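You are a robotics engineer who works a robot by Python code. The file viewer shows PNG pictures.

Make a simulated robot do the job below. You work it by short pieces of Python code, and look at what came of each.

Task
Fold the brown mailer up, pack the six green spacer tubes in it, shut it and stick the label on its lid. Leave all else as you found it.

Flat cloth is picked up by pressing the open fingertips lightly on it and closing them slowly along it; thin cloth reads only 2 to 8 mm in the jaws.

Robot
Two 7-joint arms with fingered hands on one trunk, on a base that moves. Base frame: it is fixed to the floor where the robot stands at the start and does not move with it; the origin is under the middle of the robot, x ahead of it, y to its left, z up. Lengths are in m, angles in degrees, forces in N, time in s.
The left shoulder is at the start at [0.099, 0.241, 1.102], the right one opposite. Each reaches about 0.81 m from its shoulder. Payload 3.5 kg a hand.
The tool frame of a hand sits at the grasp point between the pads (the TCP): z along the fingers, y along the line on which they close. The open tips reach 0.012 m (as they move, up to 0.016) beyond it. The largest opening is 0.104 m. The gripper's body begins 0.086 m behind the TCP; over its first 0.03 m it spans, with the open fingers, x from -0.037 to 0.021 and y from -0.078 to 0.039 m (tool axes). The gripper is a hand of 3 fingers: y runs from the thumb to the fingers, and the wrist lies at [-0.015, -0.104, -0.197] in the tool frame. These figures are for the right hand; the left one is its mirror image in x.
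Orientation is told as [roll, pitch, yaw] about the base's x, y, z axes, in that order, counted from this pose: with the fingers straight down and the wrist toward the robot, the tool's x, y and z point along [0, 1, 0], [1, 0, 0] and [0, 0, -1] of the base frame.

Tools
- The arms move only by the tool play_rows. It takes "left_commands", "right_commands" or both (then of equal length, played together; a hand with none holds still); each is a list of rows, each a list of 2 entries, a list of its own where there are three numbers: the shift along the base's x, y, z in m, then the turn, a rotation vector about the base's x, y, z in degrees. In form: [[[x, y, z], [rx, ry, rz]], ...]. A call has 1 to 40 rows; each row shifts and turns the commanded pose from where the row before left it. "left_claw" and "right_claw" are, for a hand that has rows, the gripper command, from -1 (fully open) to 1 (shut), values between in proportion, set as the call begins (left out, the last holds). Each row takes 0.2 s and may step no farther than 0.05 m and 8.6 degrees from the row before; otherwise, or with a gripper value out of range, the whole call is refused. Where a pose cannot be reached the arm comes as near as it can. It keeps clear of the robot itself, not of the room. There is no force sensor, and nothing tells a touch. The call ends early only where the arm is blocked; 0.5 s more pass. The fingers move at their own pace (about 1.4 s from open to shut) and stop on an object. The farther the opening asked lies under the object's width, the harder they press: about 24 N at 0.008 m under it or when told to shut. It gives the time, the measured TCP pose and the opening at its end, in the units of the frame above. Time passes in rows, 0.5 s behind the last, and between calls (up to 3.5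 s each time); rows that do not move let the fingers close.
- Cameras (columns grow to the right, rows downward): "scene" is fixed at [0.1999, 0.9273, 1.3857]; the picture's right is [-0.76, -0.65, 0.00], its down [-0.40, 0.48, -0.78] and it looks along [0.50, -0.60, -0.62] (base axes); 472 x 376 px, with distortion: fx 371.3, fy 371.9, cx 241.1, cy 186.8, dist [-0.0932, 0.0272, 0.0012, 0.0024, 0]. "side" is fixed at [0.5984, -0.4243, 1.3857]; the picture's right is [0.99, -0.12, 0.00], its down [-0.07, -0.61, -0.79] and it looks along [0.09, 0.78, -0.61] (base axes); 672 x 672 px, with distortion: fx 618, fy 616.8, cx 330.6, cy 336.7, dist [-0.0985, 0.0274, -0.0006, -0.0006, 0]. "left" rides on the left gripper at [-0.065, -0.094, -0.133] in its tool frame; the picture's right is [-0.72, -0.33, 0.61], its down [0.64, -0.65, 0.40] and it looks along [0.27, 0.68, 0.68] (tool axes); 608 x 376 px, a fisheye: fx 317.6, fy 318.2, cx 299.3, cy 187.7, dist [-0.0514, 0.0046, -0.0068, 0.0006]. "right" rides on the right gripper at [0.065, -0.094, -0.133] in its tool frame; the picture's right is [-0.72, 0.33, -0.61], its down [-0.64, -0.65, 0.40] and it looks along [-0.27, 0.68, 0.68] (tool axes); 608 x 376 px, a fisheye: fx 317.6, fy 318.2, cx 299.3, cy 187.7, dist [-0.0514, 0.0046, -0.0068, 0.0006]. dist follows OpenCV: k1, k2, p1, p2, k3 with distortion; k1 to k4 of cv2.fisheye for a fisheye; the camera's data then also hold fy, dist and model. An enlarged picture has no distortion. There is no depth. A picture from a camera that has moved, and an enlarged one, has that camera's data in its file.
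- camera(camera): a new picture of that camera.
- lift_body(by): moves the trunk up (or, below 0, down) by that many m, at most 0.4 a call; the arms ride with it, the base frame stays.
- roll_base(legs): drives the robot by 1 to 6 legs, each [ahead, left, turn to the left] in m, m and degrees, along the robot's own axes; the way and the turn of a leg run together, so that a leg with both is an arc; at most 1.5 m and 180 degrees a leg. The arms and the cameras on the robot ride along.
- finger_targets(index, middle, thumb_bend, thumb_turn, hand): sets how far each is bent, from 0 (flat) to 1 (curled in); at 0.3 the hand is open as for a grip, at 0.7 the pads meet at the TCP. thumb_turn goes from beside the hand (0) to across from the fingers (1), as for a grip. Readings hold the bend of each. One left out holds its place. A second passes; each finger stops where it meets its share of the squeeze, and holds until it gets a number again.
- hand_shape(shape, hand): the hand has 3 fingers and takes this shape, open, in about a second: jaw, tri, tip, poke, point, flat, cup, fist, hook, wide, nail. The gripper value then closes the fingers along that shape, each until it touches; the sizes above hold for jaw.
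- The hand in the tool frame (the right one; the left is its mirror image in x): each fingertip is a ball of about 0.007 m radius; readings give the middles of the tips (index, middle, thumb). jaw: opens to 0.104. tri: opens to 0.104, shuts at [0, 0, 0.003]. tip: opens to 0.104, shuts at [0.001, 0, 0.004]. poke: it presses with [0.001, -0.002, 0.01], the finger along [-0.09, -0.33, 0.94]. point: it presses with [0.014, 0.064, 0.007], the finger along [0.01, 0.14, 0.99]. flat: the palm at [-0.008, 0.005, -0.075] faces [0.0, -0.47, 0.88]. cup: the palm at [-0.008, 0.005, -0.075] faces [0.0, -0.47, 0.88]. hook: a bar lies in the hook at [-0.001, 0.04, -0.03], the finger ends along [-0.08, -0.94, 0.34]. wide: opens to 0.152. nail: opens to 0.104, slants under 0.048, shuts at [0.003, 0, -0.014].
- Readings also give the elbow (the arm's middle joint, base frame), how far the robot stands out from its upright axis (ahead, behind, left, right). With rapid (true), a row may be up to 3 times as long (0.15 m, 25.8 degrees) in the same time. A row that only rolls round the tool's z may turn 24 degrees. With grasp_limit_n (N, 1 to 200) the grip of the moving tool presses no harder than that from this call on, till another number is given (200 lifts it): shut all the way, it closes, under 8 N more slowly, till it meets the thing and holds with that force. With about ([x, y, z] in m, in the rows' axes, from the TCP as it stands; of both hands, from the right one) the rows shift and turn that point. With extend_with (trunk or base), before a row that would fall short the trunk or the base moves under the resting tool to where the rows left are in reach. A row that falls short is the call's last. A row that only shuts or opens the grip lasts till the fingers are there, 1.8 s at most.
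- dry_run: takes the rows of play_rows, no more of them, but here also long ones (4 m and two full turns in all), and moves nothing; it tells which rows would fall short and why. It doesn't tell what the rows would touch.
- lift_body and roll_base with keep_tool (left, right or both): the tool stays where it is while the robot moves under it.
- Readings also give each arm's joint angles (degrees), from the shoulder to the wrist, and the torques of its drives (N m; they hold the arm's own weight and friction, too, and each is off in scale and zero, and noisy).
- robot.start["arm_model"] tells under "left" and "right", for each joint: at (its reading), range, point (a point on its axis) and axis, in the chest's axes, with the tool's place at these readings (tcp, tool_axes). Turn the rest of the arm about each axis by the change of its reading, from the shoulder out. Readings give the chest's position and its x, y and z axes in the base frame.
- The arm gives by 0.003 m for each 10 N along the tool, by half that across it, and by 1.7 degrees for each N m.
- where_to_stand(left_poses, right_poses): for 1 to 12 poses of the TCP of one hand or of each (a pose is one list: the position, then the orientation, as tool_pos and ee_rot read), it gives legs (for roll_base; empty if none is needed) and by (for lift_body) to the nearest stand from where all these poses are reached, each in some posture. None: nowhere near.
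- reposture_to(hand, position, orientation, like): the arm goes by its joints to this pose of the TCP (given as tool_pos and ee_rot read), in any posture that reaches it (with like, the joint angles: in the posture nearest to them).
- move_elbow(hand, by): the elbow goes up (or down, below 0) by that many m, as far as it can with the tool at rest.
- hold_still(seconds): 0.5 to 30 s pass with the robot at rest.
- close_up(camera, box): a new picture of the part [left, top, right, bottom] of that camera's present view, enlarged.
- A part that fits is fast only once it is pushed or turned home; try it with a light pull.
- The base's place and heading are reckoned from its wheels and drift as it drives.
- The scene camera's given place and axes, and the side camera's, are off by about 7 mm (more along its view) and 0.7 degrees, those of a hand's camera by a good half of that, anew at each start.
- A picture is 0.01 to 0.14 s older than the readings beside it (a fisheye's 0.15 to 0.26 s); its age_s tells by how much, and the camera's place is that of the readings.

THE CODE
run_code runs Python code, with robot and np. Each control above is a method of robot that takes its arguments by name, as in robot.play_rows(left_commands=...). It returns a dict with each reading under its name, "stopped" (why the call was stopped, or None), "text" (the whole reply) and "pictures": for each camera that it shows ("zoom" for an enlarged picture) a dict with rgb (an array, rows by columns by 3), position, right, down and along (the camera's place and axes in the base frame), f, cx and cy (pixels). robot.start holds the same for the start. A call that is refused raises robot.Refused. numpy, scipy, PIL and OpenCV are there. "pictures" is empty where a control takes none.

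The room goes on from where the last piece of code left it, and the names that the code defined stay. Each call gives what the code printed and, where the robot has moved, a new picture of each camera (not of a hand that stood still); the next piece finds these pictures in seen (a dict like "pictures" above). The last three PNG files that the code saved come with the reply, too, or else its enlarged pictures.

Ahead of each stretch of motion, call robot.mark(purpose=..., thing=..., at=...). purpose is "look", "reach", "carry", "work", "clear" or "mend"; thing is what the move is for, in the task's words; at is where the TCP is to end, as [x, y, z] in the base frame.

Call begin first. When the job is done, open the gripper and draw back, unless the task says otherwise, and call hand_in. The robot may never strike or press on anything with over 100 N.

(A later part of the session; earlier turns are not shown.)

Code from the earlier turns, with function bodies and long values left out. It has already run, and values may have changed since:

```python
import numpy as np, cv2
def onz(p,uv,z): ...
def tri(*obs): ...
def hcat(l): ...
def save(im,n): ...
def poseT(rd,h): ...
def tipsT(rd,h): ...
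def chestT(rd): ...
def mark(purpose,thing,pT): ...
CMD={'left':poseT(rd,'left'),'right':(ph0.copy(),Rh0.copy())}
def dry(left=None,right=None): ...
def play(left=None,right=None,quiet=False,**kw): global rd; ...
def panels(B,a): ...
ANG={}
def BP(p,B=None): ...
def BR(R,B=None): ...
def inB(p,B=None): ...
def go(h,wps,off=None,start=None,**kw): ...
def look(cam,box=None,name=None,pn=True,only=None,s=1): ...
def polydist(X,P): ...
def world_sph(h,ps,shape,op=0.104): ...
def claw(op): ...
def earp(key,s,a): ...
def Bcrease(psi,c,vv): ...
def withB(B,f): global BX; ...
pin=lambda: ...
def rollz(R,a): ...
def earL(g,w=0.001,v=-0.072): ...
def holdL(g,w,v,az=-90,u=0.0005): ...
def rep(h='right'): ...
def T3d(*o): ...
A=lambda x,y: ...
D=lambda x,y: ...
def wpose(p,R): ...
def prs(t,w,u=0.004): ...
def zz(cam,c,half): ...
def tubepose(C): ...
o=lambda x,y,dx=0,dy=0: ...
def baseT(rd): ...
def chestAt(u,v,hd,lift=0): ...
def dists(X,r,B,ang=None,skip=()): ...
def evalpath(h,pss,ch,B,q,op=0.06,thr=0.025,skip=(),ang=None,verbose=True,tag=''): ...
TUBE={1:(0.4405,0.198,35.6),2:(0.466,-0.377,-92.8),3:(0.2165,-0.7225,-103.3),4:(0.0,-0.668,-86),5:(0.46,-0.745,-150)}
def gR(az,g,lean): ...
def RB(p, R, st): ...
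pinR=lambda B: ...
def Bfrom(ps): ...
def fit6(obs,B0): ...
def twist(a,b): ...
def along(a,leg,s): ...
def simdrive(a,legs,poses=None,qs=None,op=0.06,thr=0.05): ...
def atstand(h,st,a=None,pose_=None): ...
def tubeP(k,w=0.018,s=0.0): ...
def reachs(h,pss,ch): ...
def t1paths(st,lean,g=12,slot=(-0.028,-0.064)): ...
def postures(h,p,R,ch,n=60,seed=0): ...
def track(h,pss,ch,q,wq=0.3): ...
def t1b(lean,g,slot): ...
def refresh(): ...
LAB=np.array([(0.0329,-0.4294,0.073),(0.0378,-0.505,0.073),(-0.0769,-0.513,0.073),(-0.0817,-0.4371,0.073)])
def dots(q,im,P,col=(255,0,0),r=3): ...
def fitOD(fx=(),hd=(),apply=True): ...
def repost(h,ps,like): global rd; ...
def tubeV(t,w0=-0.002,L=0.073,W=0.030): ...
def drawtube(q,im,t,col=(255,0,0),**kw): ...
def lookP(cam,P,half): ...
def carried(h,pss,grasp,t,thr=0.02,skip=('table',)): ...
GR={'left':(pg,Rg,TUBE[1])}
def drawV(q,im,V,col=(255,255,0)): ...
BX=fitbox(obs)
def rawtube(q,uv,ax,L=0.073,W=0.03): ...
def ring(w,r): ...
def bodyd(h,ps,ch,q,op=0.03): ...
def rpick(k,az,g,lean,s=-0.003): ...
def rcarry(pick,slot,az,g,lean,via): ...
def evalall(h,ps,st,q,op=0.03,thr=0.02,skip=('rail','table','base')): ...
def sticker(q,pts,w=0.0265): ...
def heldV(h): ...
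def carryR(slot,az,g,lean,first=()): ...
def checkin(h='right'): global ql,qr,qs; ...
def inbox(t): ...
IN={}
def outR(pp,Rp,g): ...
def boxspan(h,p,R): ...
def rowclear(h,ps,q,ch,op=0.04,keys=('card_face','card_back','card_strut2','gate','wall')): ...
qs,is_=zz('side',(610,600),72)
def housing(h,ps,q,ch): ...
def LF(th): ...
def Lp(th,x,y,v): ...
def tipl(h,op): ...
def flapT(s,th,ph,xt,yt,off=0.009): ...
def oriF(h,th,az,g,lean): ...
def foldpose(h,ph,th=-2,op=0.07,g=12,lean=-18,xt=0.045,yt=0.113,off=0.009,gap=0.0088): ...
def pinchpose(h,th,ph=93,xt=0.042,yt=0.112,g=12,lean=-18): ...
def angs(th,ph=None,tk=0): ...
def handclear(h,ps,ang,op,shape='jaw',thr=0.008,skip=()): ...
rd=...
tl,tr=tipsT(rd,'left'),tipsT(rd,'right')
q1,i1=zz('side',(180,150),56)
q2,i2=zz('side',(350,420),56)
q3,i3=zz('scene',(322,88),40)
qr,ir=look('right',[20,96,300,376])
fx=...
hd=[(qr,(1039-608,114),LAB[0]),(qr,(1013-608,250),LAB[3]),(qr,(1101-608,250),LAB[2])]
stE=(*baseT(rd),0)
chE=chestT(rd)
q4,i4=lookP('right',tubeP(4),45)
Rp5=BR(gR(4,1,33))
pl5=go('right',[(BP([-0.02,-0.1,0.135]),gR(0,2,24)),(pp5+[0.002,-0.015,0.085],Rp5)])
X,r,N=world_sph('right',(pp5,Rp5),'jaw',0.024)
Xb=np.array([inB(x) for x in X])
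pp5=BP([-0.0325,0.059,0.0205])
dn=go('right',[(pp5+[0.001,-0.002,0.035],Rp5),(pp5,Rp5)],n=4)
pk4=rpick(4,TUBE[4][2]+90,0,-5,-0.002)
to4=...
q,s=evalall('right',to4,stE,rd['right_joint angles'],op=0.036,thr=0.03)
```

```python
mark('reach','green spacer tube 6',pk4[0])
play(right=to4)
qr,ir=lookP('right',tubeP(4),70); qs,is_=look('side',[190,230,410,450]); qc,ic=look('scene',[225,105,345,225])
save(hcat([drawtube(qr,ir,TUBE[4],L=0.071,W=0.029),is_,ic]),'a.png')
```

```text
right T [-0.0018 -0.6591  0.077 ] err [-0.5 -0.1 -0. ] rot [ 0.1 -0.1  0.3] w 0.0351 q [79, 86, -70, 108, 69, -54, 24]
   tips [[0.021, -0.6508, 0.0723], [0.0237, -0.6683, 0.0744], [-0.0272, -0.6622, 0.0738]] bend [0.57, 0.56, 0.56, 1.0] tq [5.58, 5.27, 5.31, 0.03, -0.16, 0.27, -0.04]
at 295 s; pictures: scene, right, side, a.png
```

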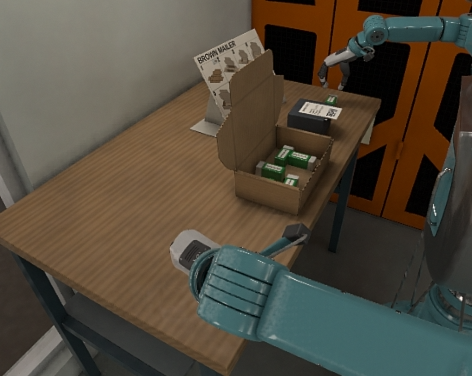

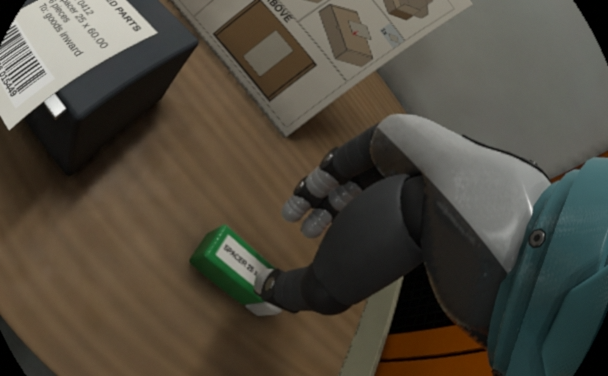

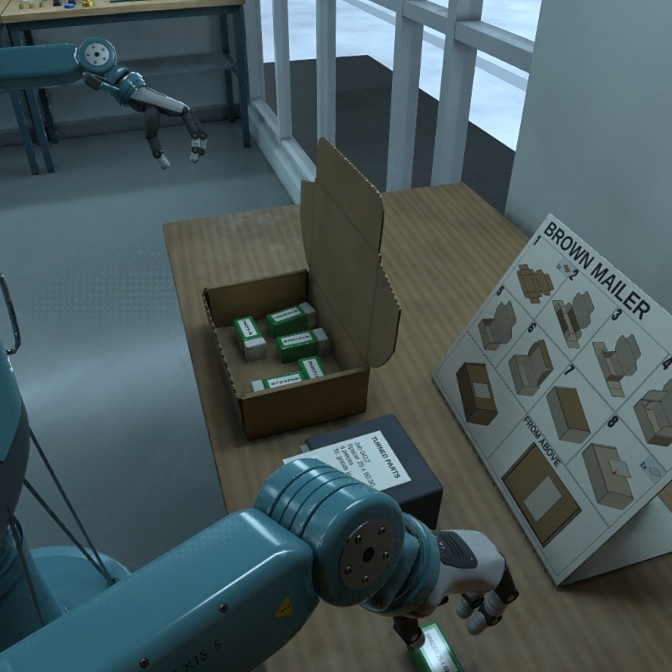

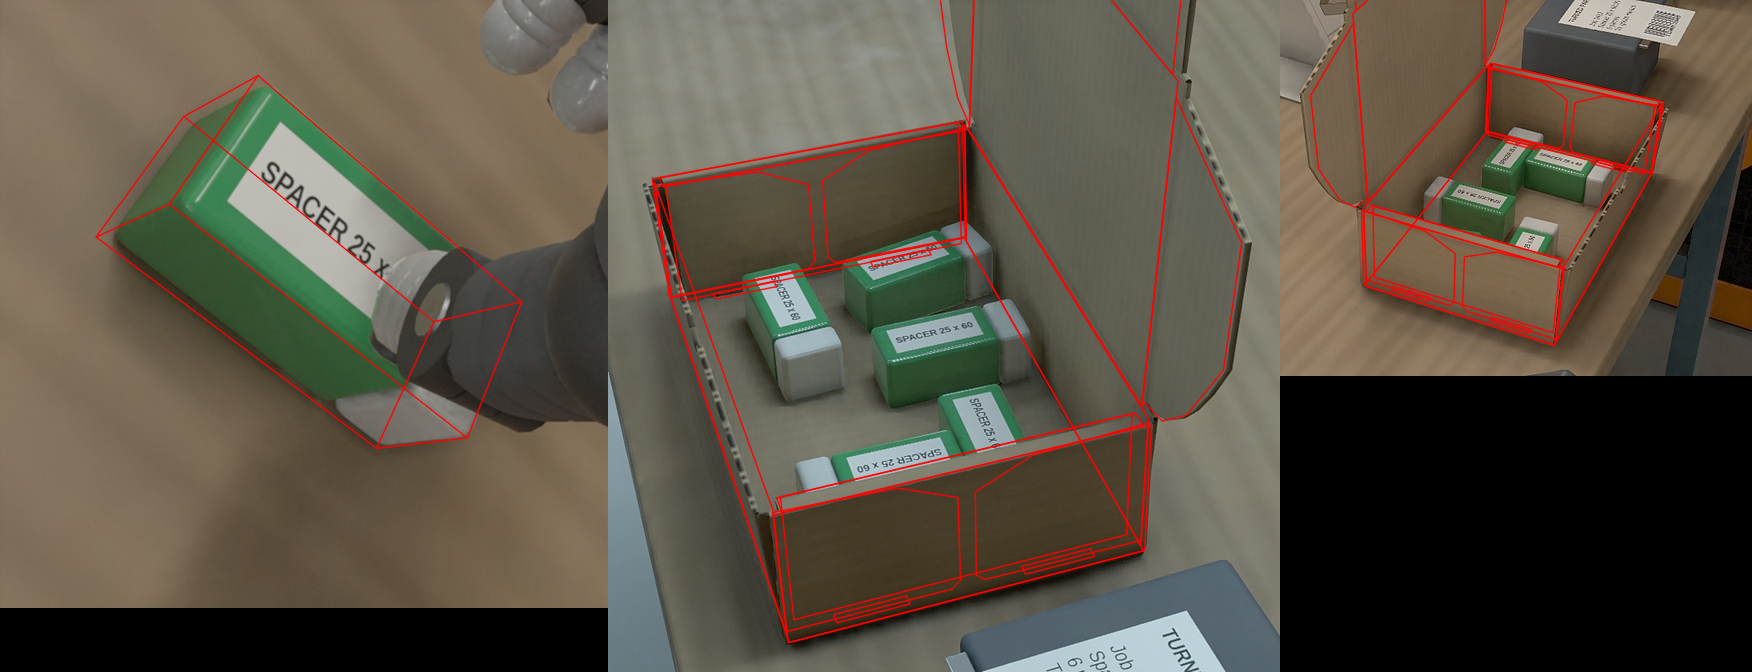

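```python
TUBE[4]=(TUBE[4][0]+0.001,TUBE[4][1]-0.001,TUBE[4][2])
pk4=rpick(4,TUBE[4][2]+90,0,-5,-0.002)
play(right=go('right',[(pk4[0]+[0,0.001,0.035],pk4[1]),pk4],n=4),right_claw=claw(0.056),quiet=True)
play(right=[CMD['right']],right_claw=1,grasp_limit_n=16)
GR['right']=(poseT(rd,'right')[0],CMD['right'][1],TUBE[4])
pp4=BP([-0.0315,-0.017,0.0205]); Rp4=BR(gR(90,0,-5))
pl4=go('right',[(pk4[0]+[0,0.0,0.07],pk4[1]),(np.array([-0.02,-0.56,0.125]),gR(25,0,-5)),(BP([-0.03,-0.1,0.125]),gR(80,0,-5)),(pp4+[0,-0.004,0.085],Rp4)])
q,s=evalall('right',pl4,stE,rd['right_joint angles'],op=0.03,thr=0.03); print(s); carried('right',pl4,pk4,TUBE[4],0.03); boxspan('right',pp4,Rp4)
r=dry(right=pl4)
if 'every row' in r['text'] and 0.018<rd['right_gripper_width']<0.03:
    mark('carry','green spacer tube 6',pp4); play(right=pl4); checkin()
```

```text
right T [-0.0009 -0.6648  0.0185] err [-0.6  1.2  1.5] rot [ 0.1 -0.3  0.4] w 0.024 q [72, 84, -74, 105, 63, -44, 27]
   tips [[0.0156, -0.6574, 0.0148], [0.0172, -0.6749, 0.0153], [-0.0231, -0.6672, 0.0162]] bend [0.62, 0.62, 0.59, 1.0] tq [6.29, 6.62, 5.61, 0.14, -0.16, 0.34, -0.06]
e 0.000 body 0.167 reach 0.33-0.39 elw 0.24 elv -0.76 q2 31..86 q7 -20..25 {}
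tube {'label': (0.03, 8), 'F': (0.019, 14)}
span [-0.0632 -0.0305  0.    ] [ 0.0068 -0.0025  0.028 ]
DRY: every row is in reach
right fingertips at the last pose, as now bent (base frame): [[0.57, 0.251, 0.902], [0.586, 0.255, 0.904], [0.585, 0.215, 0.904]]
right T [-0.0583 -0.2232  0.1056] err [-1.   2.6  0.1] rot [-0.1  0.1 -0.1] w 0.024 q [90, 32, -74, 106, 90, -65, -20]
   tips [[-0.0647, -0.2063, 0.1017], [-0.0484, -0.2055, 0.1022], [-0.0586, -0.2454, 0.102]] bend [0.62, 0.63, 0.59, 1.0] tq [10.62, 0.01, 5.6, 0.75, 0.11, 0.47, -0.01]
at 302 s; pictures: scene, right, side, a.png
```

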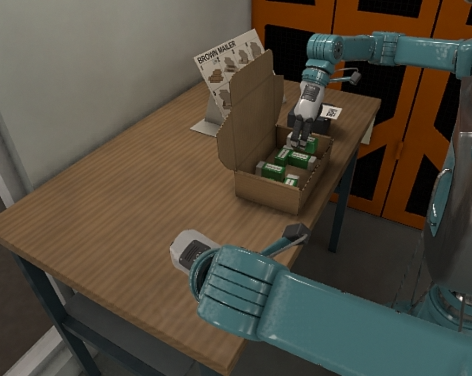

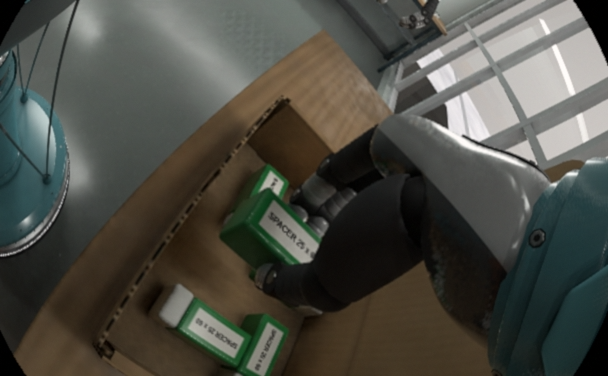

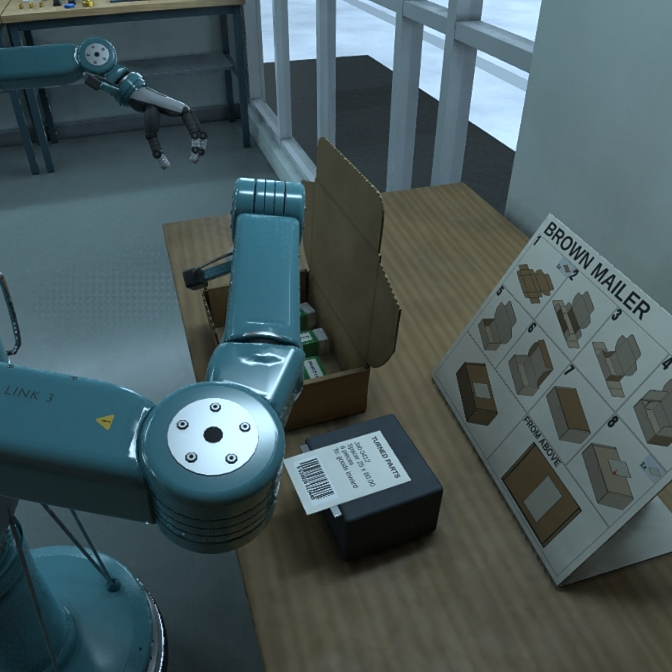

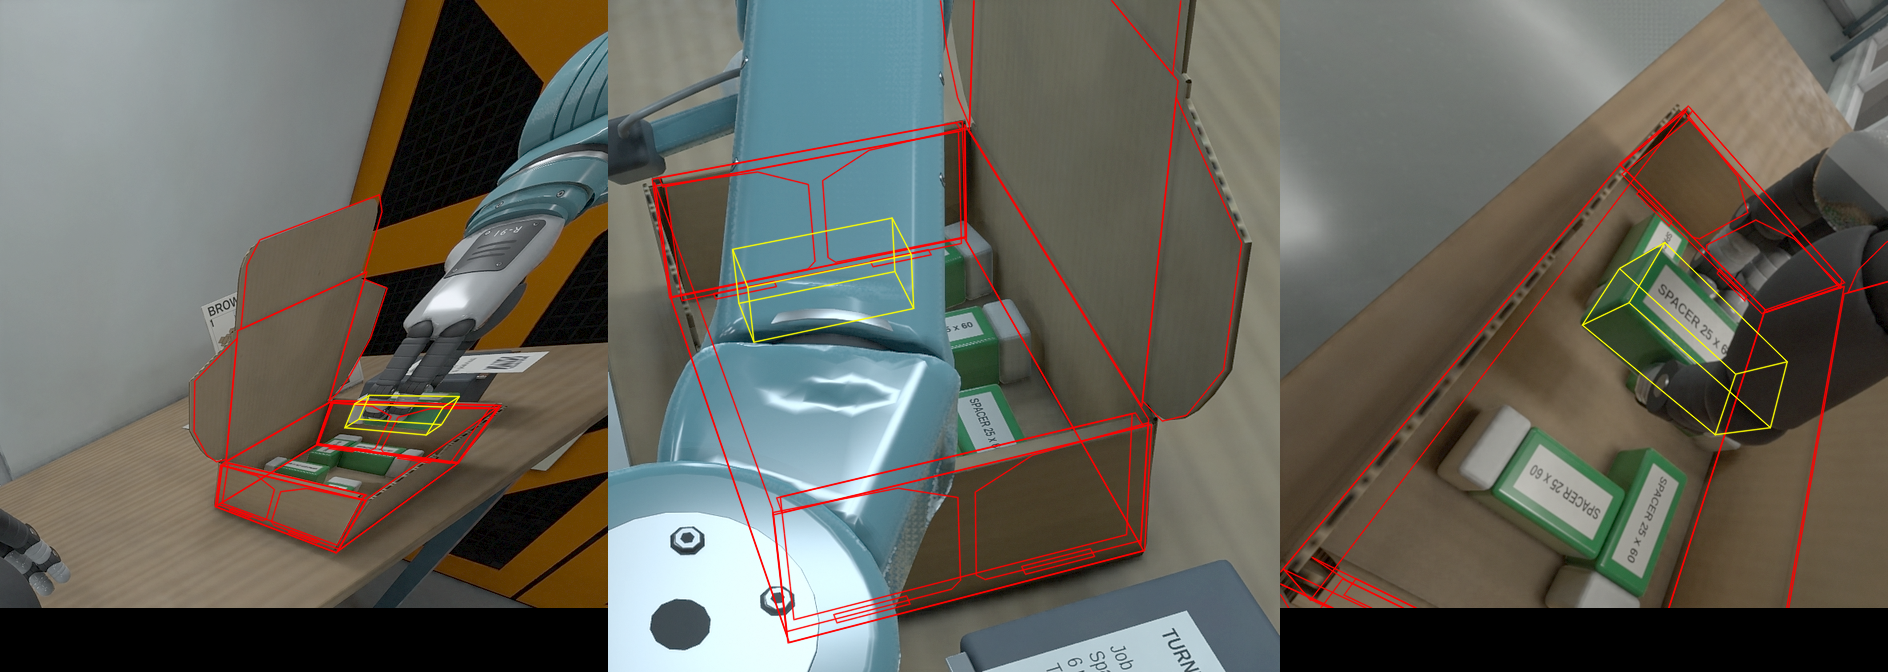

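```python
IN[6]=sticker(qr,[(331,500),(309,545),(256,440),(231,482)],0.0285); inbox(IN[6])
v6=inB([IN[6][0],IN[6][1],0])[1]
vv=float(np.clip(v6+0.014+0.016+0.014,-0.021,-0.015))-0.001; print(vv)
pp4=BP([-0.0365,vv,0.0215]); pp4b=BP([-0.027,vv,0.021])
play(right=go('right',[(pp4+[0.001,0,0.035],Rp4),(pp4,Rp4)],n=4)+[(pp4b,Rp4)],quiet=True)
mark('clear','green spacer tube 6',pp4b+[0,0,0.09])
play(right=[CMD['right']],right_claw=claw(0.036)); checkin()
```

```text
len 0.0442 wid 0.0187 (-0.0469, -0.2695, 177.4)
   box: centre [-0.0226 -0.065 ] axis 175.5 u -0.059 0.013 v -0.082 -0.048
-0.022000000000000002
right T [-0.052  -0.2267  0.0203] err [ 0.7 -0.  -0.7] rot [ 0.2  0.1 -0.3] w 0.0374 q [82, 32, -79, 103, 83, -57, -26]
   tips [[-0.0585, -0.2021, 0.0165], [-0.0414, -0.2003, 0.0175], [-0.0512, -0.2554, 0.0174]] bend [0.56, 0.56, 0.55, 1.0] tq [10.4, 1.06, 5.1, 1.43, 0.18, 0.28, -0.04]
at 305 s; pictures: scene, right, side, a.png
```

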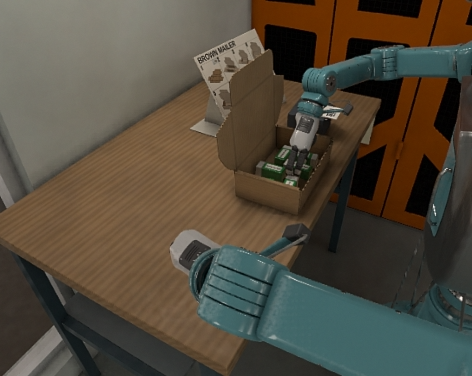

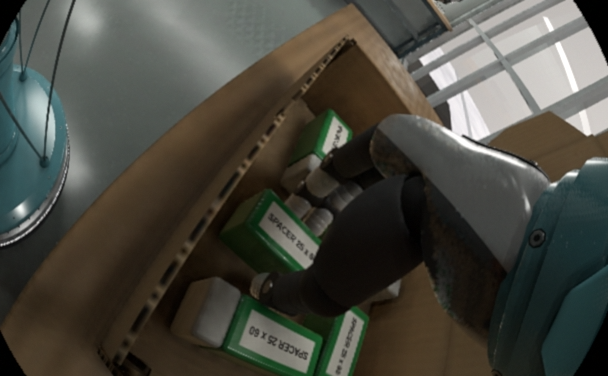

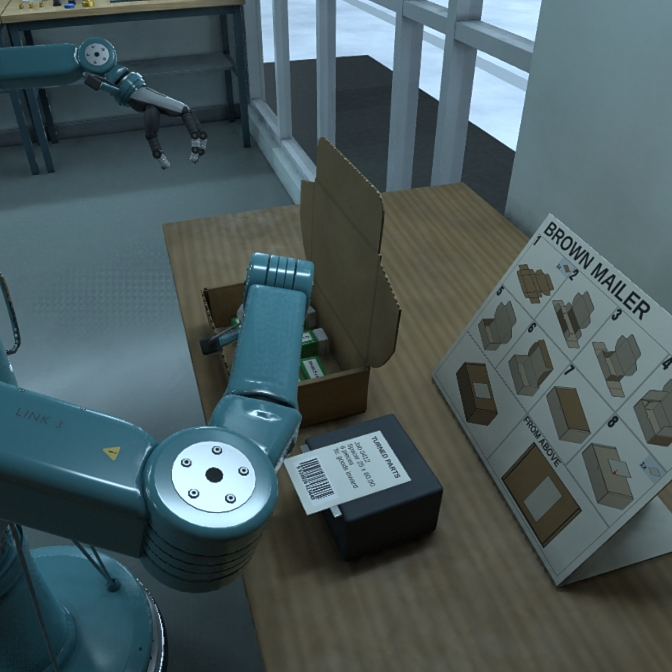

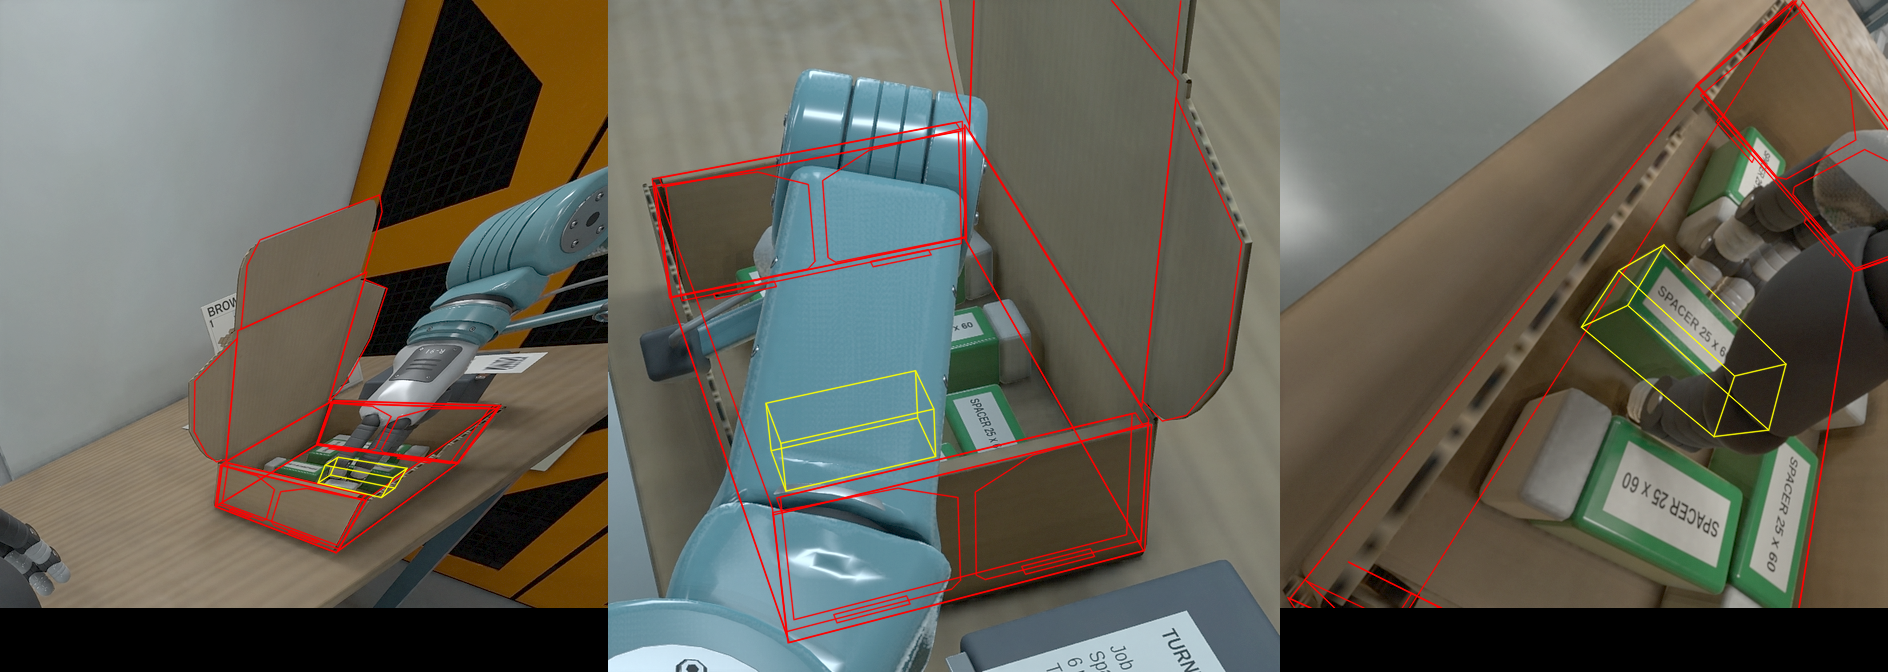

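```python
qs,is_=look('side',[270,125,420,275],pn=False); qs2,is2=look('side',[320,240,440,420],pn=False); qc,ic=look('scene',[205,40,305,180],pn=False); ql,il=look('left',[430,0,580,130],pn=False)
save(hcat([is_,is2]),'a.png'); save(hcat([cv2.resize(ic,None,fx=1.6,fy=1.6),il]),'b.png'); print(ic.shape)
```

```text
(376, 472, 3)
at 305 s; pictures: a.png, b.png
```

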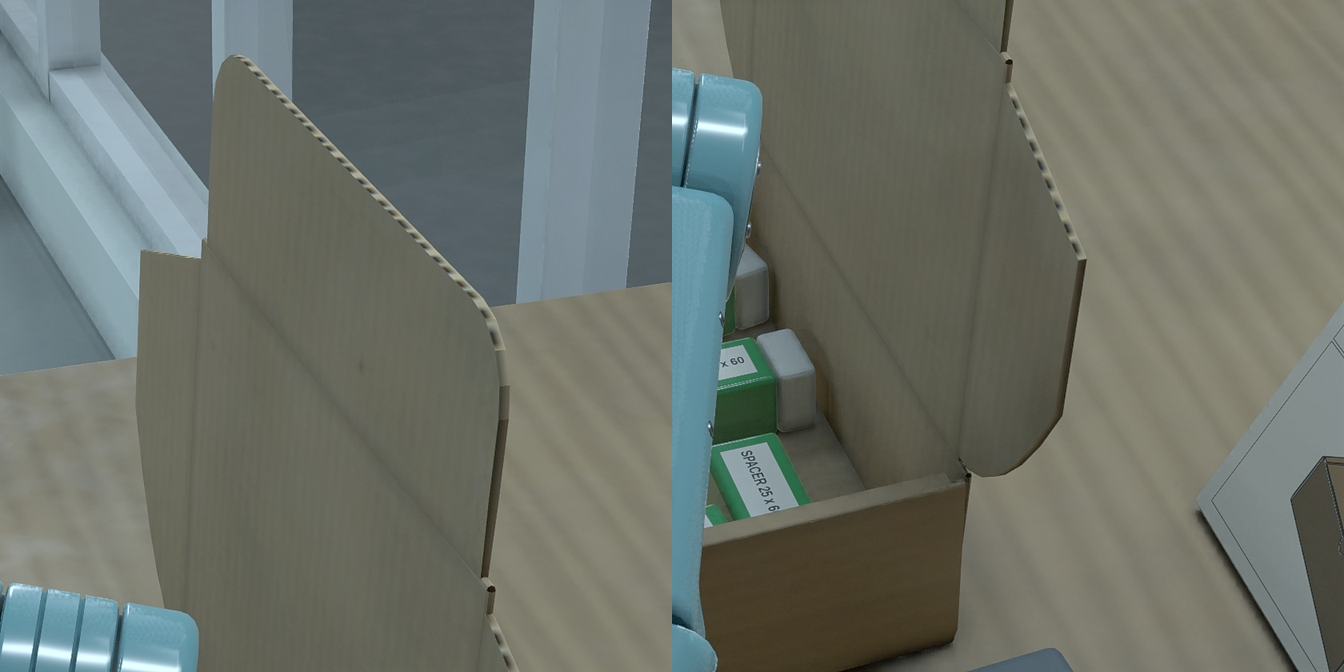

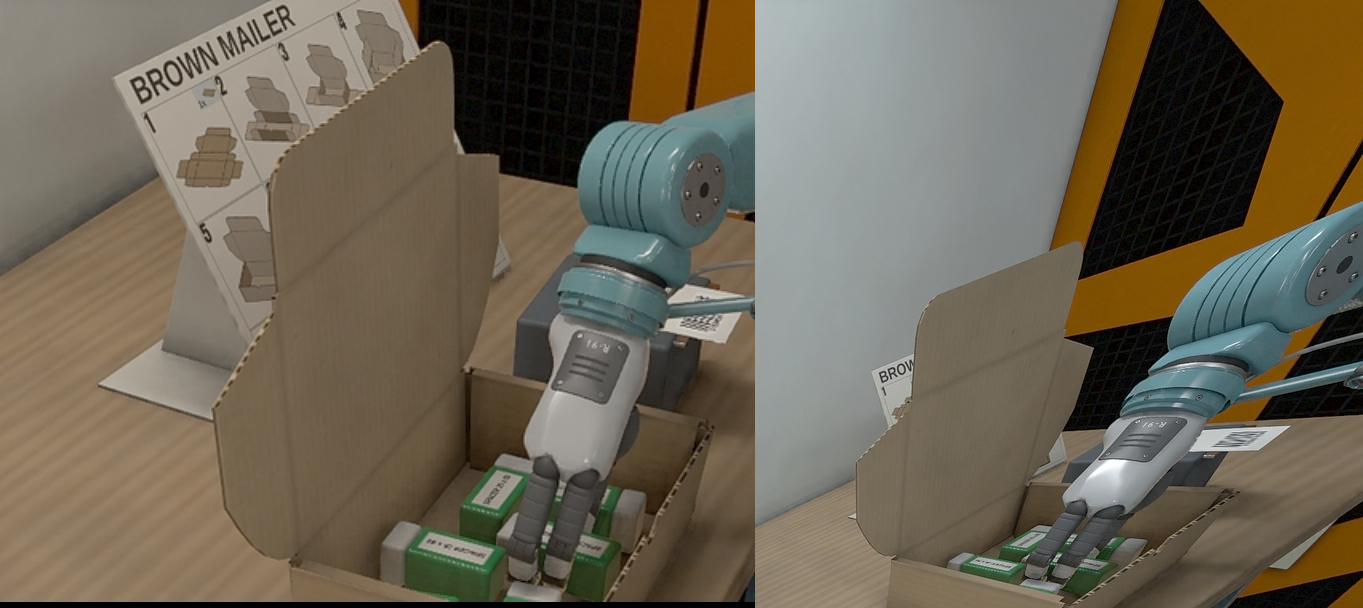

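```python
def tb(name,*o):
    P,e=tri(*o); print(name,inB(P).round(4),np.round(e,4)); return P
k=1/1.6
tb('dL top outer',(qs,(142,251)),(qc,(214*k,408*k)),(ql,(856-755,461)))
tb('dR top outer',(qs2,(1082-672,260)),(qc,(499*k,155*k)),(ql,(1092-755,349)))
tb('lid top L',(qs,(205,239)),(qc,(273*k,299*k)))
tb('lid top R',(qs2,(1009-672,62)),(ql,(1066-755,330)))
tb('dL low outer',(qs,(136,402)),(qc,(225*k,510*k)),(ql,(858-755,515)))
tb('hinge R',(qs2,(963-672,462)),(qc,(466*k,366*k)))
tb('hinge L',(qc,(292*k,558*k)),(ql,(894-755,555)))
for n in ('dL','dR','lid'): print(n,np.array([inB(p) for p in panels(BX,{**ANG,'B':88,'lid':-2.5})[n]]).round(4).tolist())
```

```text
dL top outer [0.0937 0.1791 0.1982] [0.0011 0.0006 0.001 ]
dR top outer [ 0.0891 -0.1791  0.1981] [0.0003 0.001  0.0008]
lid top L [0.0943 0.1149 0.2275] [0. 0.]
lid top R [ 0.0925 -0.1158  0.2282] [0.0001 0.0001]
dL low outer [0.0899 0.1788 0.1434] [0.0019 0.0026 0.0038]
hinge R [ 0.0816 -0.1205  0.0763] [0.0007 0.0007]
hinge L [0.0786 0.131  0.0835] [0.0006 0.0006]
dL [[0.0823, 0.115, 0.0769], [0.0827, 0.135, 0.0819], [0.0842, 0.155, 0.1009], [0.0874, 0.179, 0.1417], [0.0919, 0.179, 0.1986], [0.0937, 0.115, 0.2215]]
dR [[0.0823, -0.115, 0.0769], [0.0827, -0.135, 0.0819], [0.0842, -0.155, 0.1009], [0.0874, -0.179, 0.1417], [0.0919, -0.179, 0.1986], [0.0937, -0.115, 0.2215]]
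lid [[0.0821, -0.115, 0.074], [0.0942, -0.115, 0.2285], [0.0942, 0.115, 0.2285], [0.0821, 0.115, 0.074]]
at 305 s; pictures: none, as the robot has not moved
```

```python
ANG.update(B=88,lid=-2.5,F=86); HG=np.array([0.082,0,0.074]); TH0=-4.5
def angs(th,ph=None,tk=0): return {**ANG,'lid':th+2,'dL':ph or 0,'dR':ph or 0,'tuck':tk}
def partd(h,ps,ang,op,panel,part,shape='jaw'):
    X,r,N=world_sph(h,ps,shape,op); m=np.array([n==part for n in N]); return (polydist(X[m],panels(BX,ang)[panel])-r[m]-0.0015).min()
def foldc(h,ph,th,cl=0.0,gap=0.0088,**kw):
    pn='dR' if h=='right' else 'dL'; op=kw.get('op',0.07)
    off=0.035
    while off>0.008:
        p=foldpose(h,ph,th,off=off,gap=gap,**kw)
        if partd(h,p[:2],angs(th,ph),op,pn,'thumb')<=cl: break
        off-=0.001
    return p
for g_,l_,op_ in ((12,-12,0.07),(18,-12,0.07),(18,-15,0.08),(22,-12,0.08),(14,-10,0.085)):
    kw=dict(g=g_,lean=l_,op=op_,yt=0.114,xt=0.045); print(kw)
    p=foldc('right',0,TH0,cl=0.007,gap=0.016,**kw); print('  entry',round(p[2]),handclear('right',p[:2],angs(TH0),op_,thr=0.014),reachs('right',[p[:2]],chE).round(3))
    for ph in (0,30,60,85):
        p=foldc('right',ph,TH0,**kw); print('  ',ph,round(p[2]),inB(p[0]).round(3),handclear('right',p[:2],angs(TH0,ph),op_))
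```

```text
{'g': 12, 'lean': -12, 'op': 0.07, 'yt': 0.114, 'xt': 0.045}
  entry 124 {'lid': (7, 'middle'), 'tuck': (3, 'palm'), 'dR': (7, 'thumb')} [0.582]
   0 113 [ 0.091 -0.124  0.199] {'lid': (0, 'middle'), 'tuck': (0, 'palm'), 'dR': (0, 'thumb')}
   30 95 [ 0.077 -0.122  0.2  ] {'lid': (0, 'middle'), 'tuck': (3, 'middle'), 'dR': (-1, 'thumb')}
   60 79 [ 0.066 -0.11   0.201] {'lid': (0, 'middle'), 'tuck': (2, 'middle'), 'dR': (0, 'thumb')}
   85 70 [ 0.06  -0.093  0.201] {'lid': (0, 'middle'), 'tuck': (1, 'middle'), 'dR': (-1, 'thumb')}
{'g': 18, 'lean': -12, 'op': 0.07, 'yt': 0.114, 'xt': 0.045}
  entry 122 {'lid': (7, 'middle'), 'tuck': (4, 'middle'), 'dR': (6, 'thumb')} [0.588]
   0 112 [ 0.091 -0.125  0.203] {'lid': (0, 'middle'), 'tuck': (-1, 'middle'), 'dR': (0, 'thumb')}
   30 94 [ 0.077 -0.123  0.204] {'lid': (0, 'middle'), 'tuck': (2, 'middle'), 'dR': (0, 'thumb')}
   60 77 [ 0.065 -0.11   0.205] {'lid': (0, 'middle'), 'tuck': (1, 'middle'), 'dR': (-1, 'thumb')}
   85 68 [ 0.06  -0.092  0.205] {'lid': (0, 'middle'), 'tuck': (0, 'middle'), 'dR': (-1, 'thumb')}
{'g': 18, 'lean': -15, 'op': 0.08, 'yt': 0.114, 'xt': 0.045}
  entry 119 {'lid': (7, 'middle'), 'tuck': (4, 'middle'), 'dR': (6, 'thumb')} [0.573]
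   0 110 [ 0.091 -0.12   0.204] {'lid': (0, 'middle'), 'tuck': (1, 'middle'), 'dR': (0, 'thumb')}
   30 92 [ 0.077 -0.118  0.205] {'lid': (0, 'middle'), 'tuck': (2, 'middle'), 'dR': (-1, 'thumb')}
   60 78 [ 0.066 -0.107  0.206] {'lid': (0, 'middle'), 'tuck': (1, 'middle'), 'dR': (0, 'thumb')}
   85 69 [ 0.06  -0.088  0.206] {'lid': (0, 'middle'), 'tuck': (1, 'middle'), 'dR': (-1, 'thumb')}
{'g': 22, 'lean': -12, 'op': 0.08, 'yt': 0.114, 'xt': 0.045}
  entry 118 {'lid': (7, 'middle'), 'tuck': (1, 'middle'), 'dR': (6, 'thumb')} [0.584]
   0 109 [ 0.091 -0.121  0.207] {'lid': (0, 'middle'), 'tuck': (-1, 'middle'), 'dR': (0, 'thumb')}
   30 91 [ 0.077 -0.118  0.208] {'lid': (0, 'middle'), 'tuck': (1, 'middle'), 'dR': (-1, 'thumb')}
   60 77 [ 0.066 -0.106  0.209] {'lid': (0, 'middle'), 'tuck': (1, 'middle'), 'dR': (0, 'thumb')}
   85 69 [ 0.06  -0.088  0.21 ] {'lid': (0, 'middle'), 'tuck': (0, 'middle'), 'dR': (-1, 'thumb')}
{'g': 14, 'lean': -10, 'op': 0.085, 'yt': 0.114, 'xt': 0.045}
  entry 119 {'lid': (7, 'middle'), 'tuck': (-2, 'middle'), 'dR': (7, 'thumb')} [0.578]
   0 110 [ 0.091 -0.116  0.202] {'lid': (0, 'middle'), 'tuck': (-4, 'middle'), 'dR': (0, 'thumb')}
   30 94 [ 0.077 -0.115  0.203] {'lid': (0, 'middle'), 'tuck': (1, 'palm'), 'dR': (0, 'thumb')}
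   60 81 [ 0.066 -0.103  0.204] {'lid': (0, 'middle'), 'tuck': (0, 'middle'), 'dR': (0, 'thumb')}
   85 73 [ 0.06  -0.086  0.204] {'lid': (0, 'middle'), 'tuck': (0, 'middle'), 'dR': (-1, 'thumb')}
at 305 s; pictures: none, as the robot has not moved
```

```python
for g_,l_,op_,yt_ in ((12,-24,0.085,0.114),(12,-30,0.085,0.114),(8,-26,0.095,0.114),(14,-26,0.095,0.114),(5,-26,0.085,0.114)):
    kw=dict(g=g_,lean=l_,op=op_,yt=yt_,xt=0.045); print(kw)
    p=foldc('right',0,TH0,cl=0.006,gap=0.015,**kw); pl=foldc('left',0,TH0,cl=0.006,gap=0.015,**kw)
    up=lambda p:(p[0]+[0,0,0.035],p[1])
    print('  entry',round(p[2]),handclear('right',p[:2],angs(TH0),op_,thr=0.014),reachs('right',[p[:2],up(p)],chE).round(3),reachs('left',[pl[:2],up(pl)],chE).round(3))
    for ph in (0,30,60,85):
        p=foldc('right',ph,TH0,**kw); print('  ',ph,round(p[2]),inB(p[0]).round(3),handclear('right',p[:2],angs(TH0,ph),op_))
```

```text
{'g': 12, 'lean': -24, 'op': 0.085, 'yt': 0.114, 'xt': 0.045}
  entry 118 {'lid': (6, 'middle'), 'tuck': (8, 'palm'), 'dR': (6, 'thumb')} [0.538 0.543] [0.538 0.543]
   0 110 [ 0.093 -0.117  0.199] {'lid': (0, 'middle'), 'tuck': (5, 'palm'), 'dR': (-1, 'thumb')}
   30 94 [ 0.079 -0.117  0.2  ] {'lid': (0, 'middle'), 'tuck': (6, 'middle'), 'dR': (0, 'thumb')}
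   60 79 [ 0.066 -0.106  0.201] {'lid': (0, 'middle'), 'tuck': (4, 'middle'), 'dR': (-1, 'thumb')}
   85 70 [ 0.06  -0.088  0.202] {'lid': (0, 'middle'), 'tuck': (4, 'middle'), 'dR': (-1, 'thumb')}
{'g': 12, 'lean': -30, 'op': 0.085, 'yt': 0.114, 'xt': 0.045}
  entry 118 {'lid': (6, 'middle'), 'tuck': (13, 'middle'), 'dR': (5, 'thumb')} [0.526 0.531] [0.526 0.531]
   0 110 [ 0.094 -0.117  0.199] {'lid': (0, 'middle'), 'tuck': (8, 'middle'), 'dR': (-1, 'thumb')}
   30 94 [ 0.08  -0.118  0.2  ] {'lid': (0, 'middle'), 'tuck': (7, 'middle'), 'dR': (0, 'thumb')}
   60 78 [ 0.067 -0.107  0.201] {'lid': (0, 'middle'), 'tuck': (6, 'middle'), 'dR': (0, 'thumb')}
   85 69 [ 0.06  -0.09   0.201] {'lid': (0, 'middle'), 'tuck': (5, 'middle'), 'dR': (0, 'thumb')}
{'g': 8, 'lean': -26, 'op': 0.095, 'yt': 0.114, 'xt': 0.045}
  entry 118 {'lid': (6, 'middle'), 'tuck': (4, 'palm'), 'dR': (6, 'thumb')} [0.527 0.532] [0.526 0.532]
   0 110 [ 0.093 -0.111  0.197] {'lid': (0, 'middle'), 'tuck': (4, 'palm'), 'dR': (-1, 'thumb')}
   30 95 [ 0.08  -0.112  0.198] {'lid': (0, 'middle'), 'tuck': (8, 'middle'), 'dR': (-1, 'thumb')}
   60 82 [ 0.067 -0.102  0.199] {'lid': (0, 'middle'), 'tuck': (7, 'middle'), 'dR': (-1, 'thumb')}
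   85 74 [ 0.06  -0.085  0.199] {'lid': (0, 'middle'), 'tuck': (6, 'middle'), 'dR': (0, 'thumb')}
{'g': 14, 'lean': -26, 'op': 0.095, 'yt': 0.114, 'xt': 0.045}
  entry 115 {'lid': (6, 'middle'), 'tuck': (8, 'palm'), 'dR': (6, 'thumb')} [0.53  0.535] [0.53  0.534]
   0 107 [ 0.093 -0.112  0.202] {'lid': (0, 'middle'), 'tuck': (4, 'middle'), 'dR': (-1, 'thumb')}
   30 92 [ 0.08  -0.113  0.203] {'lid': (0, 'middle'), 'tuck': (4, 'middle'), 'dR': (0, 'thumb')}
   60 78 [ 0.067 -0.102  0.204] {'lid': (0, 'middle'), 'tuck': (4, 'middle'), 'dR': (0, 'thumb')}
   85 70 [ 0.06  -0.084  0.204] {'lid': (0, 'middle'), 'tuck': (3, 'middle'), 'dR': (0, 'thumb')}
{'g': 5, 'lean': -26, 'op': 0.085, 'yt': 0.114, 'xt': 0.045}
  entry 122 {'lid': (6, 'middle'), 'tuck': (7, 'palm'), 'dR': (5, 'thumb')} [0.529 0.534] [0.529 0.534]
   0 113 [ 0.093 -0.116  0.194] {'lid': (0, 'middle'), 'tuck': (5, 'palm'), 'dR': (0, 'thumb')}
   30 98 [ 0.079 -0.117  0.195] {'lid': (0, 'middle'), 'dR': (0, 'thumb')}
   60 82 [ 0.067 -0.107  0.196] {'lid': (0, 'middle'), 'dR': (-1, 'thumb')}
   85 74 [ 0.059 -0.09   0.196] {'lid': (0, 'middle'), 'tuck': (8, 'middle'), 'dR': (0, 'thumb')}
at 305 s; pictures: none, as the robot has not moved
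```

```python
FK=dict(g=12,lean=-27,op=0.085,yt=0.114,xt=0.045); OPF=0.085
def flapseq():
    S={}
    for h in('left','right'):
        en=foldc(h,0,TH0,cl=0.007,gap=0.0155,**FK)[:2]
        S[h]=dict(en=en,pre=(en[0]+BX[:3,:3]@[-0.004,0,0.038],en[1]),
            fold=[foldc(h,ph,th,gap=0.0088,**FK)[:2] for ph,th in ((3,TH0),(14,-4),(26,-3.5),(38,-3),(50,-2.5),(62,-2),(74,-1.5),(84,-1))],
            pin=pinchpose(h,0,98,lean=-19),
            sw=[pinchpose(h,th,98,lean=-19) for th in (4,11,18,25,31,37,42,45)])
    return S
FS=flapseq()
apR=go('right',[(pp4b+[0,0,0.04],Rp4),(pp4b+[0.002,-0.006,0.10],Rp4),(BP([0.02,-0.095,0.215]),BR(gR(108,9,-21))),FS['right']['pre']])
apL=go('left',[(BP([0.0,0.22,0.23]),BR(gR(-85,11,12))),FS['left']['pre']])
n=max(len(apL),len(apR)); print(len(apL),len(apR))
for h,ap in (('right',apR),('left',apL)):
    s=FS[h]; allp=ap+[s['en']]+s['fold']+go(h,[s['pin']],start=s['fold'][-1],n=5,ease=False)+s['sw']
    Q_,E_,P_=track(h,allp,chE,rd[h+'_joint angles']); print(h,'emax',E_.max().round(4))
    for i in list(range(0,len(allp),3))+[len(allp)-1]: print('  ',i,Q_[i].round(0),'el',P_[i,3].round(2),'reach',np.linalg.norm(P_[i,5]-P_[i,1]).round(3))
    print(evalall(h,ap,stE,rd[h+'_joint angles'],op=0.085,thr=0.015)[1])
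    print('body',min(bodyd(h,p,chE,q)[2] for p,q in zip(allp,Q_)).round(3), handclear(h,s['sw'][-1],angs(45,98),0.003,thr=0.03))
    s['all']=allp
```

```text
17 10
right emax 0.0
   0 [ 84.  32. -78. 103.  85. -59. -25.] el [-0.17 -0.58  0.22] reach 0.405
   3 [ 92.  34. -71. 105.  95. -67. -28.] el [-0.16 -0.6   0.27] reach 0.398
   6 [ 92.  41. -60.  97. 111. -73. -60.] el [-0.18 -0.63  0.27] reach 0.427
   9 [ 97.  28. -56.  58. 121. -93. -92.] el [-0.15 -0.57  0.29] reach 0.536
   12 [ 90.  38. -58.  80. 113. -74. -75.] el [-0.17 -0.61  0.26] reach 0.483
   15 [ 91.  46. -63. 102.  95. -58. -43.] el [-0.2  -0.65  0.27] reach 0.41
   18 [ 94.  46. -68. 114.  73. -56. -12.] el [-0.2  -0.65  0.28] reach 0.364
   21 [ 92.  48. -66. 110.  88. -55. -27.] el [-0.2  -0.66  0.27] reach 0.381
   24 [ 89.  51. -65. 112.  93. -54. -35.] el [-0.22 -0.67  0.27] reach 0.374
   27 [ 78.  62. -67. 134.  58. -38. -23.] el [-0.27 -0.7   0.25] reach 0.282
   30 [ 56.  64. -62. 142.  16. -30. -12.] el [-0.31 -0.71  0.2 ] reach 0.246
   31 [ 51.  64. -61. 142.   9. -29. -10.] el [-0.32 -0.71  0.19] reach 0.245
e 0.000 body 0.190 reach 0.40-0.53 elw 0.22 elv -0.63 q2 27..40 q7 -91..-21 {'dR': (4, 'thumb'), 'tuck': (13, 'middle')}
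body 0.125 {'lid': (21, 'middle'), 'tuck': (28, 'middle'), 'dR': (-3, 'index')}
left emax 0.0
   0 [ 90. 101. -78. 103. 128. -50. -18.] el [-0.48  0.32  0.32] reach 0.406
   3 [ 94.  96. -75. 108. 127. -54. -27.] el [-0.46  0.33  0.31] reach 0.387
   6 [ 97.  85. -71. 109. 126. -59. -36.] el [-0.4   0.32  0.31] reach 0.384
   9 [ 99.  72. -69. 106. 123. -65. -46.] el [-0.34  0.31  0.31] reach 0.396
   12 [ 99.  57. -67.  95. 124. -71. -62.] el [-0.27  0.27  0.31] reach 0.433
   15 [100.  35. -66.  66. 128. -85. -88.] el [-0.19  0.18  0.31] reach 0.518
   18 [ 96.  36. -67.  72. 123. -75. -85.] el [-0.19  0.19  0.29] reach 0.504
   21 [ 97.  46. -71.  96. 108. -56. -55.] el [-0.23  0.23  0.29] reach 0.431
   24 [103.  48. -79. 112.  82. -48. -17.] el [-0.23  0.24  0.31] reach 0.374
   27 [102.  49. -78. 111.  86. -48. -21.] el [-0.23  0.24  0.31] reach 0.375
   30 [ 99.  50. -76. 106. 101. -51. -37.] el [-0.24  0.24  0.3 ] reach 0.394
   33 [ 94.  60. -79. 128.  72. -37. -24.] el [-0.28  0.28  0.28] reach 0.308
   36 [ 74.  66. -75. 140.  23. -31.  -6.] el [-0.32  0.29  0.24] reach 0.251
   38 [ 60.  66. -71. 142.   1. -29.  -1.] el [-0.34  0.29  0.21] reach 0.245
e 0.000 body 0.223 reach 0.38-0.54 elw 0.30 elv 0.16 q2 29..100 q7 -93..-17 {'dL': (14, 'thumb'), 'tuck': (13, 'middle')}
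body 0.124 {'lid': (21, 'middle'), 'tuck': (28, 'middle'), 'dL': (-3, 'index')}
at 305 s; pictures: none, as the robot has not moved
```

```python
PLEAN=-9
for h in FS:
    FS[h]['pin']=pinchpose(h,0,98,lean=PLEAN); FS[h]['sw']=[pinchpose(h,th,98,lean=PLEAN) for th in (4,11,18,25,31,37,42,45)]
    print(h,handclear(h,FS[h]['sw'][-1],angs(45,98),0.003,thr=0.03),reachs(h,FS[h]['sw'][-1:],chE))
up=go('right',[(pp4b+[0,0,0.04],Rp4),(pp4b+[0.0,-0.003,0.09],Rp4)])
apL=go('left',[(BP([0.0,0.22,0.24]),BR(gR(-85,11,12))),FS['left']['pre']])
apR=go('right',[(BP([-0.01,-0.07,0.2]),BR(gR(100,6,-14))),(BP([0.04,-0.112,0.243]),BR(gR(111,10,-23))),FS['right']['pre']],start=up[-1],n=len(apL))
for h,ap in (('right',apR),('left',apL)): print(len(ap),evalall(h,ap,stE,rd[h+'_joint angles'],op=0.085,thr=0.02)[1])
r=dry(left=[CMD['left']]*len(up)+apL+[FS['left']['en']],right=up+apR+[FS['right']['en']])
if 'every row' in r['text']:
    play(right=up,quiet=True)
    mark('reach','side flaps of the brown mailer',FS['right']['en'][0])
    play(left=apL,right=apR,left_claw=claw(OPF),right_claw=claw(OPF))
```

```text
left {'lid': (20, 'middle'), 'tuck': (19, 'palm'), 'dL': (-3, 'index')} [0.2526]
right {'lid': (20, 'middle'), 'tuck': (19, 'palm'), 'dR': (-3, 'index')} [0.2527]
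17 e 0.000 body 0.187 reach 0.39-0.53 elw 0.26 elv -0.63 q2 27..40 q7 -90..-22 {'dR': (14, 'thumb'), 'tuck': (13, 'middle')}
17 e 0.000 body 0.222 reach 0.39-0.54 elw 0.30 elv 0.16 q2 29..100 q7 -93..-17 {'dL': (15, 'thumb'), 'tuck': (13, 'middle')}
DRY: every row is in reach
left fingertips at the last pose, as now bent (base frame): [[0.655, 0.377, 0.999], [0.67, 0.373, 1.006], [0.678, 0.425, 0.99]]
right fingertips at the last pose, as now bent (base frame): [[0.703, 0.183, 1.0], [0.714, 0.194, 1.007], [0.745, 0.15, 0.991]]
left T [ 0.0586 -0.0808  0.2347] err [-0.8 -0.6 -2.1] rot [ 0.1  0.2 -0.1] w 0.0836 q [101, 29, -65, 58, 127, -90, -94]
   tips [[0.0292, -0.121, 0.2402], [0.0428, -0.127, 0.2463], [0.0853, -0.0403, 0.2202]] bend [0.38, 0.38, 0.38, 0.99] tq [14.71, 0.45, 5.06, 1.15, 0.6, 0.31, 0.14]
right T [ 0.067  -0.319   0.2375] err [-0.3  2.5  0.7] rot [0.2 0.3 0. ] w 0.0851 q [97, 27, -56, 58, 120, -93, -91]
   tips [[0.0357, -0.2806, 0.243], [0.0483, -0.2733, 0.2499], [0.0961, -0.3586, 0.2227]] bend [0.38, 0.37, 0.37, 0.98] tq [12.57, 1.0, 3.97, 1.86, 0.64, 0.22, 0.01]
at 310 s; pictures: scene, right, left, side
```

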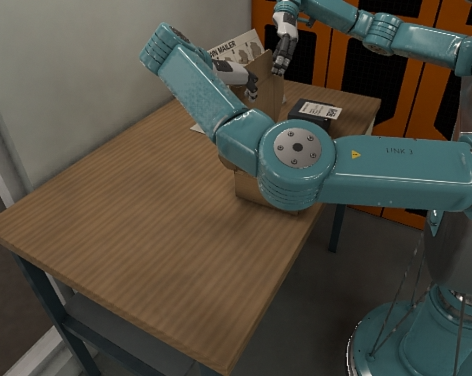

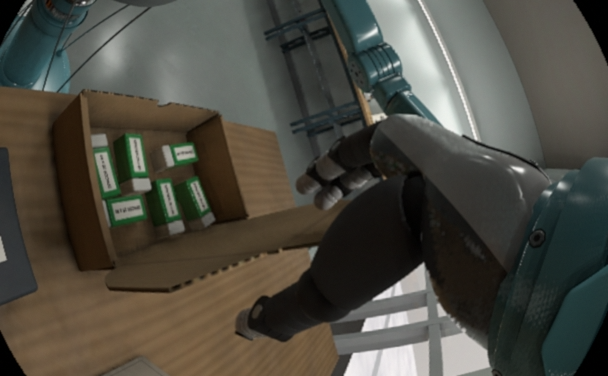

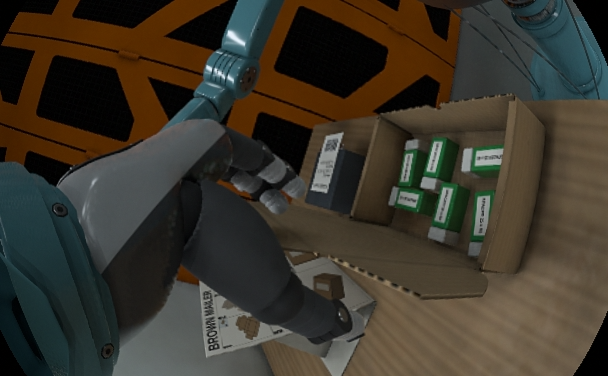

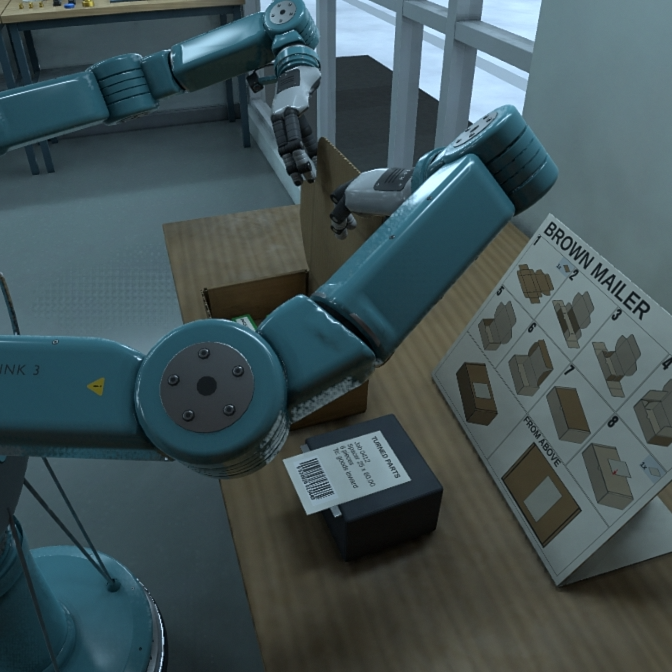

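```python
qr,ir=look('right',[40,70,340,370]); ql,il=look('left',[260,76,560,376])
def tipdots(q,im,h,ps,op):
    return dots(q,im,[ps[0]+ps[1]@t for t in tipl(h,op)],(255,255,0),6)
ir=tipdots(qr,ir,'right',FS['right']['en'],OPF); il=tipdots(ql,il,'left',FS['left']['en'],OPF)
save(hcat([ir,il]),'a.png')
for h in FS: print(h,[inB(t).round(4).tolist() for t in tipsT(rd,h)],[(inB(FS[h]['pre'][0]+FS[h]['pre'][1]@t)).round(4).tolist() for t in tipl(h,OPF)])
```

```text
left [[0.0583, 0.0809, 0.2402], [0.0717, 0.0745, 0.2463], [0.117, 0.1597, 0.2202]] [[0.0594, 0.0814, 0.2422], [0.0732, 0.0742, 0.2488], [0.1169, 0.16, 0.2233]]
right [[0.0596, -0.0789, 0.243], [0.0724, -0.072, 0.2499], [0.1174, -0.1587, 0.2227]] [[0.0594, -0.0814, 0.2422], [0.0732, -0.0742, 0.2488], [0.1169, -0.16, 0.2233]]
at 310 s; pictures: a.png
```

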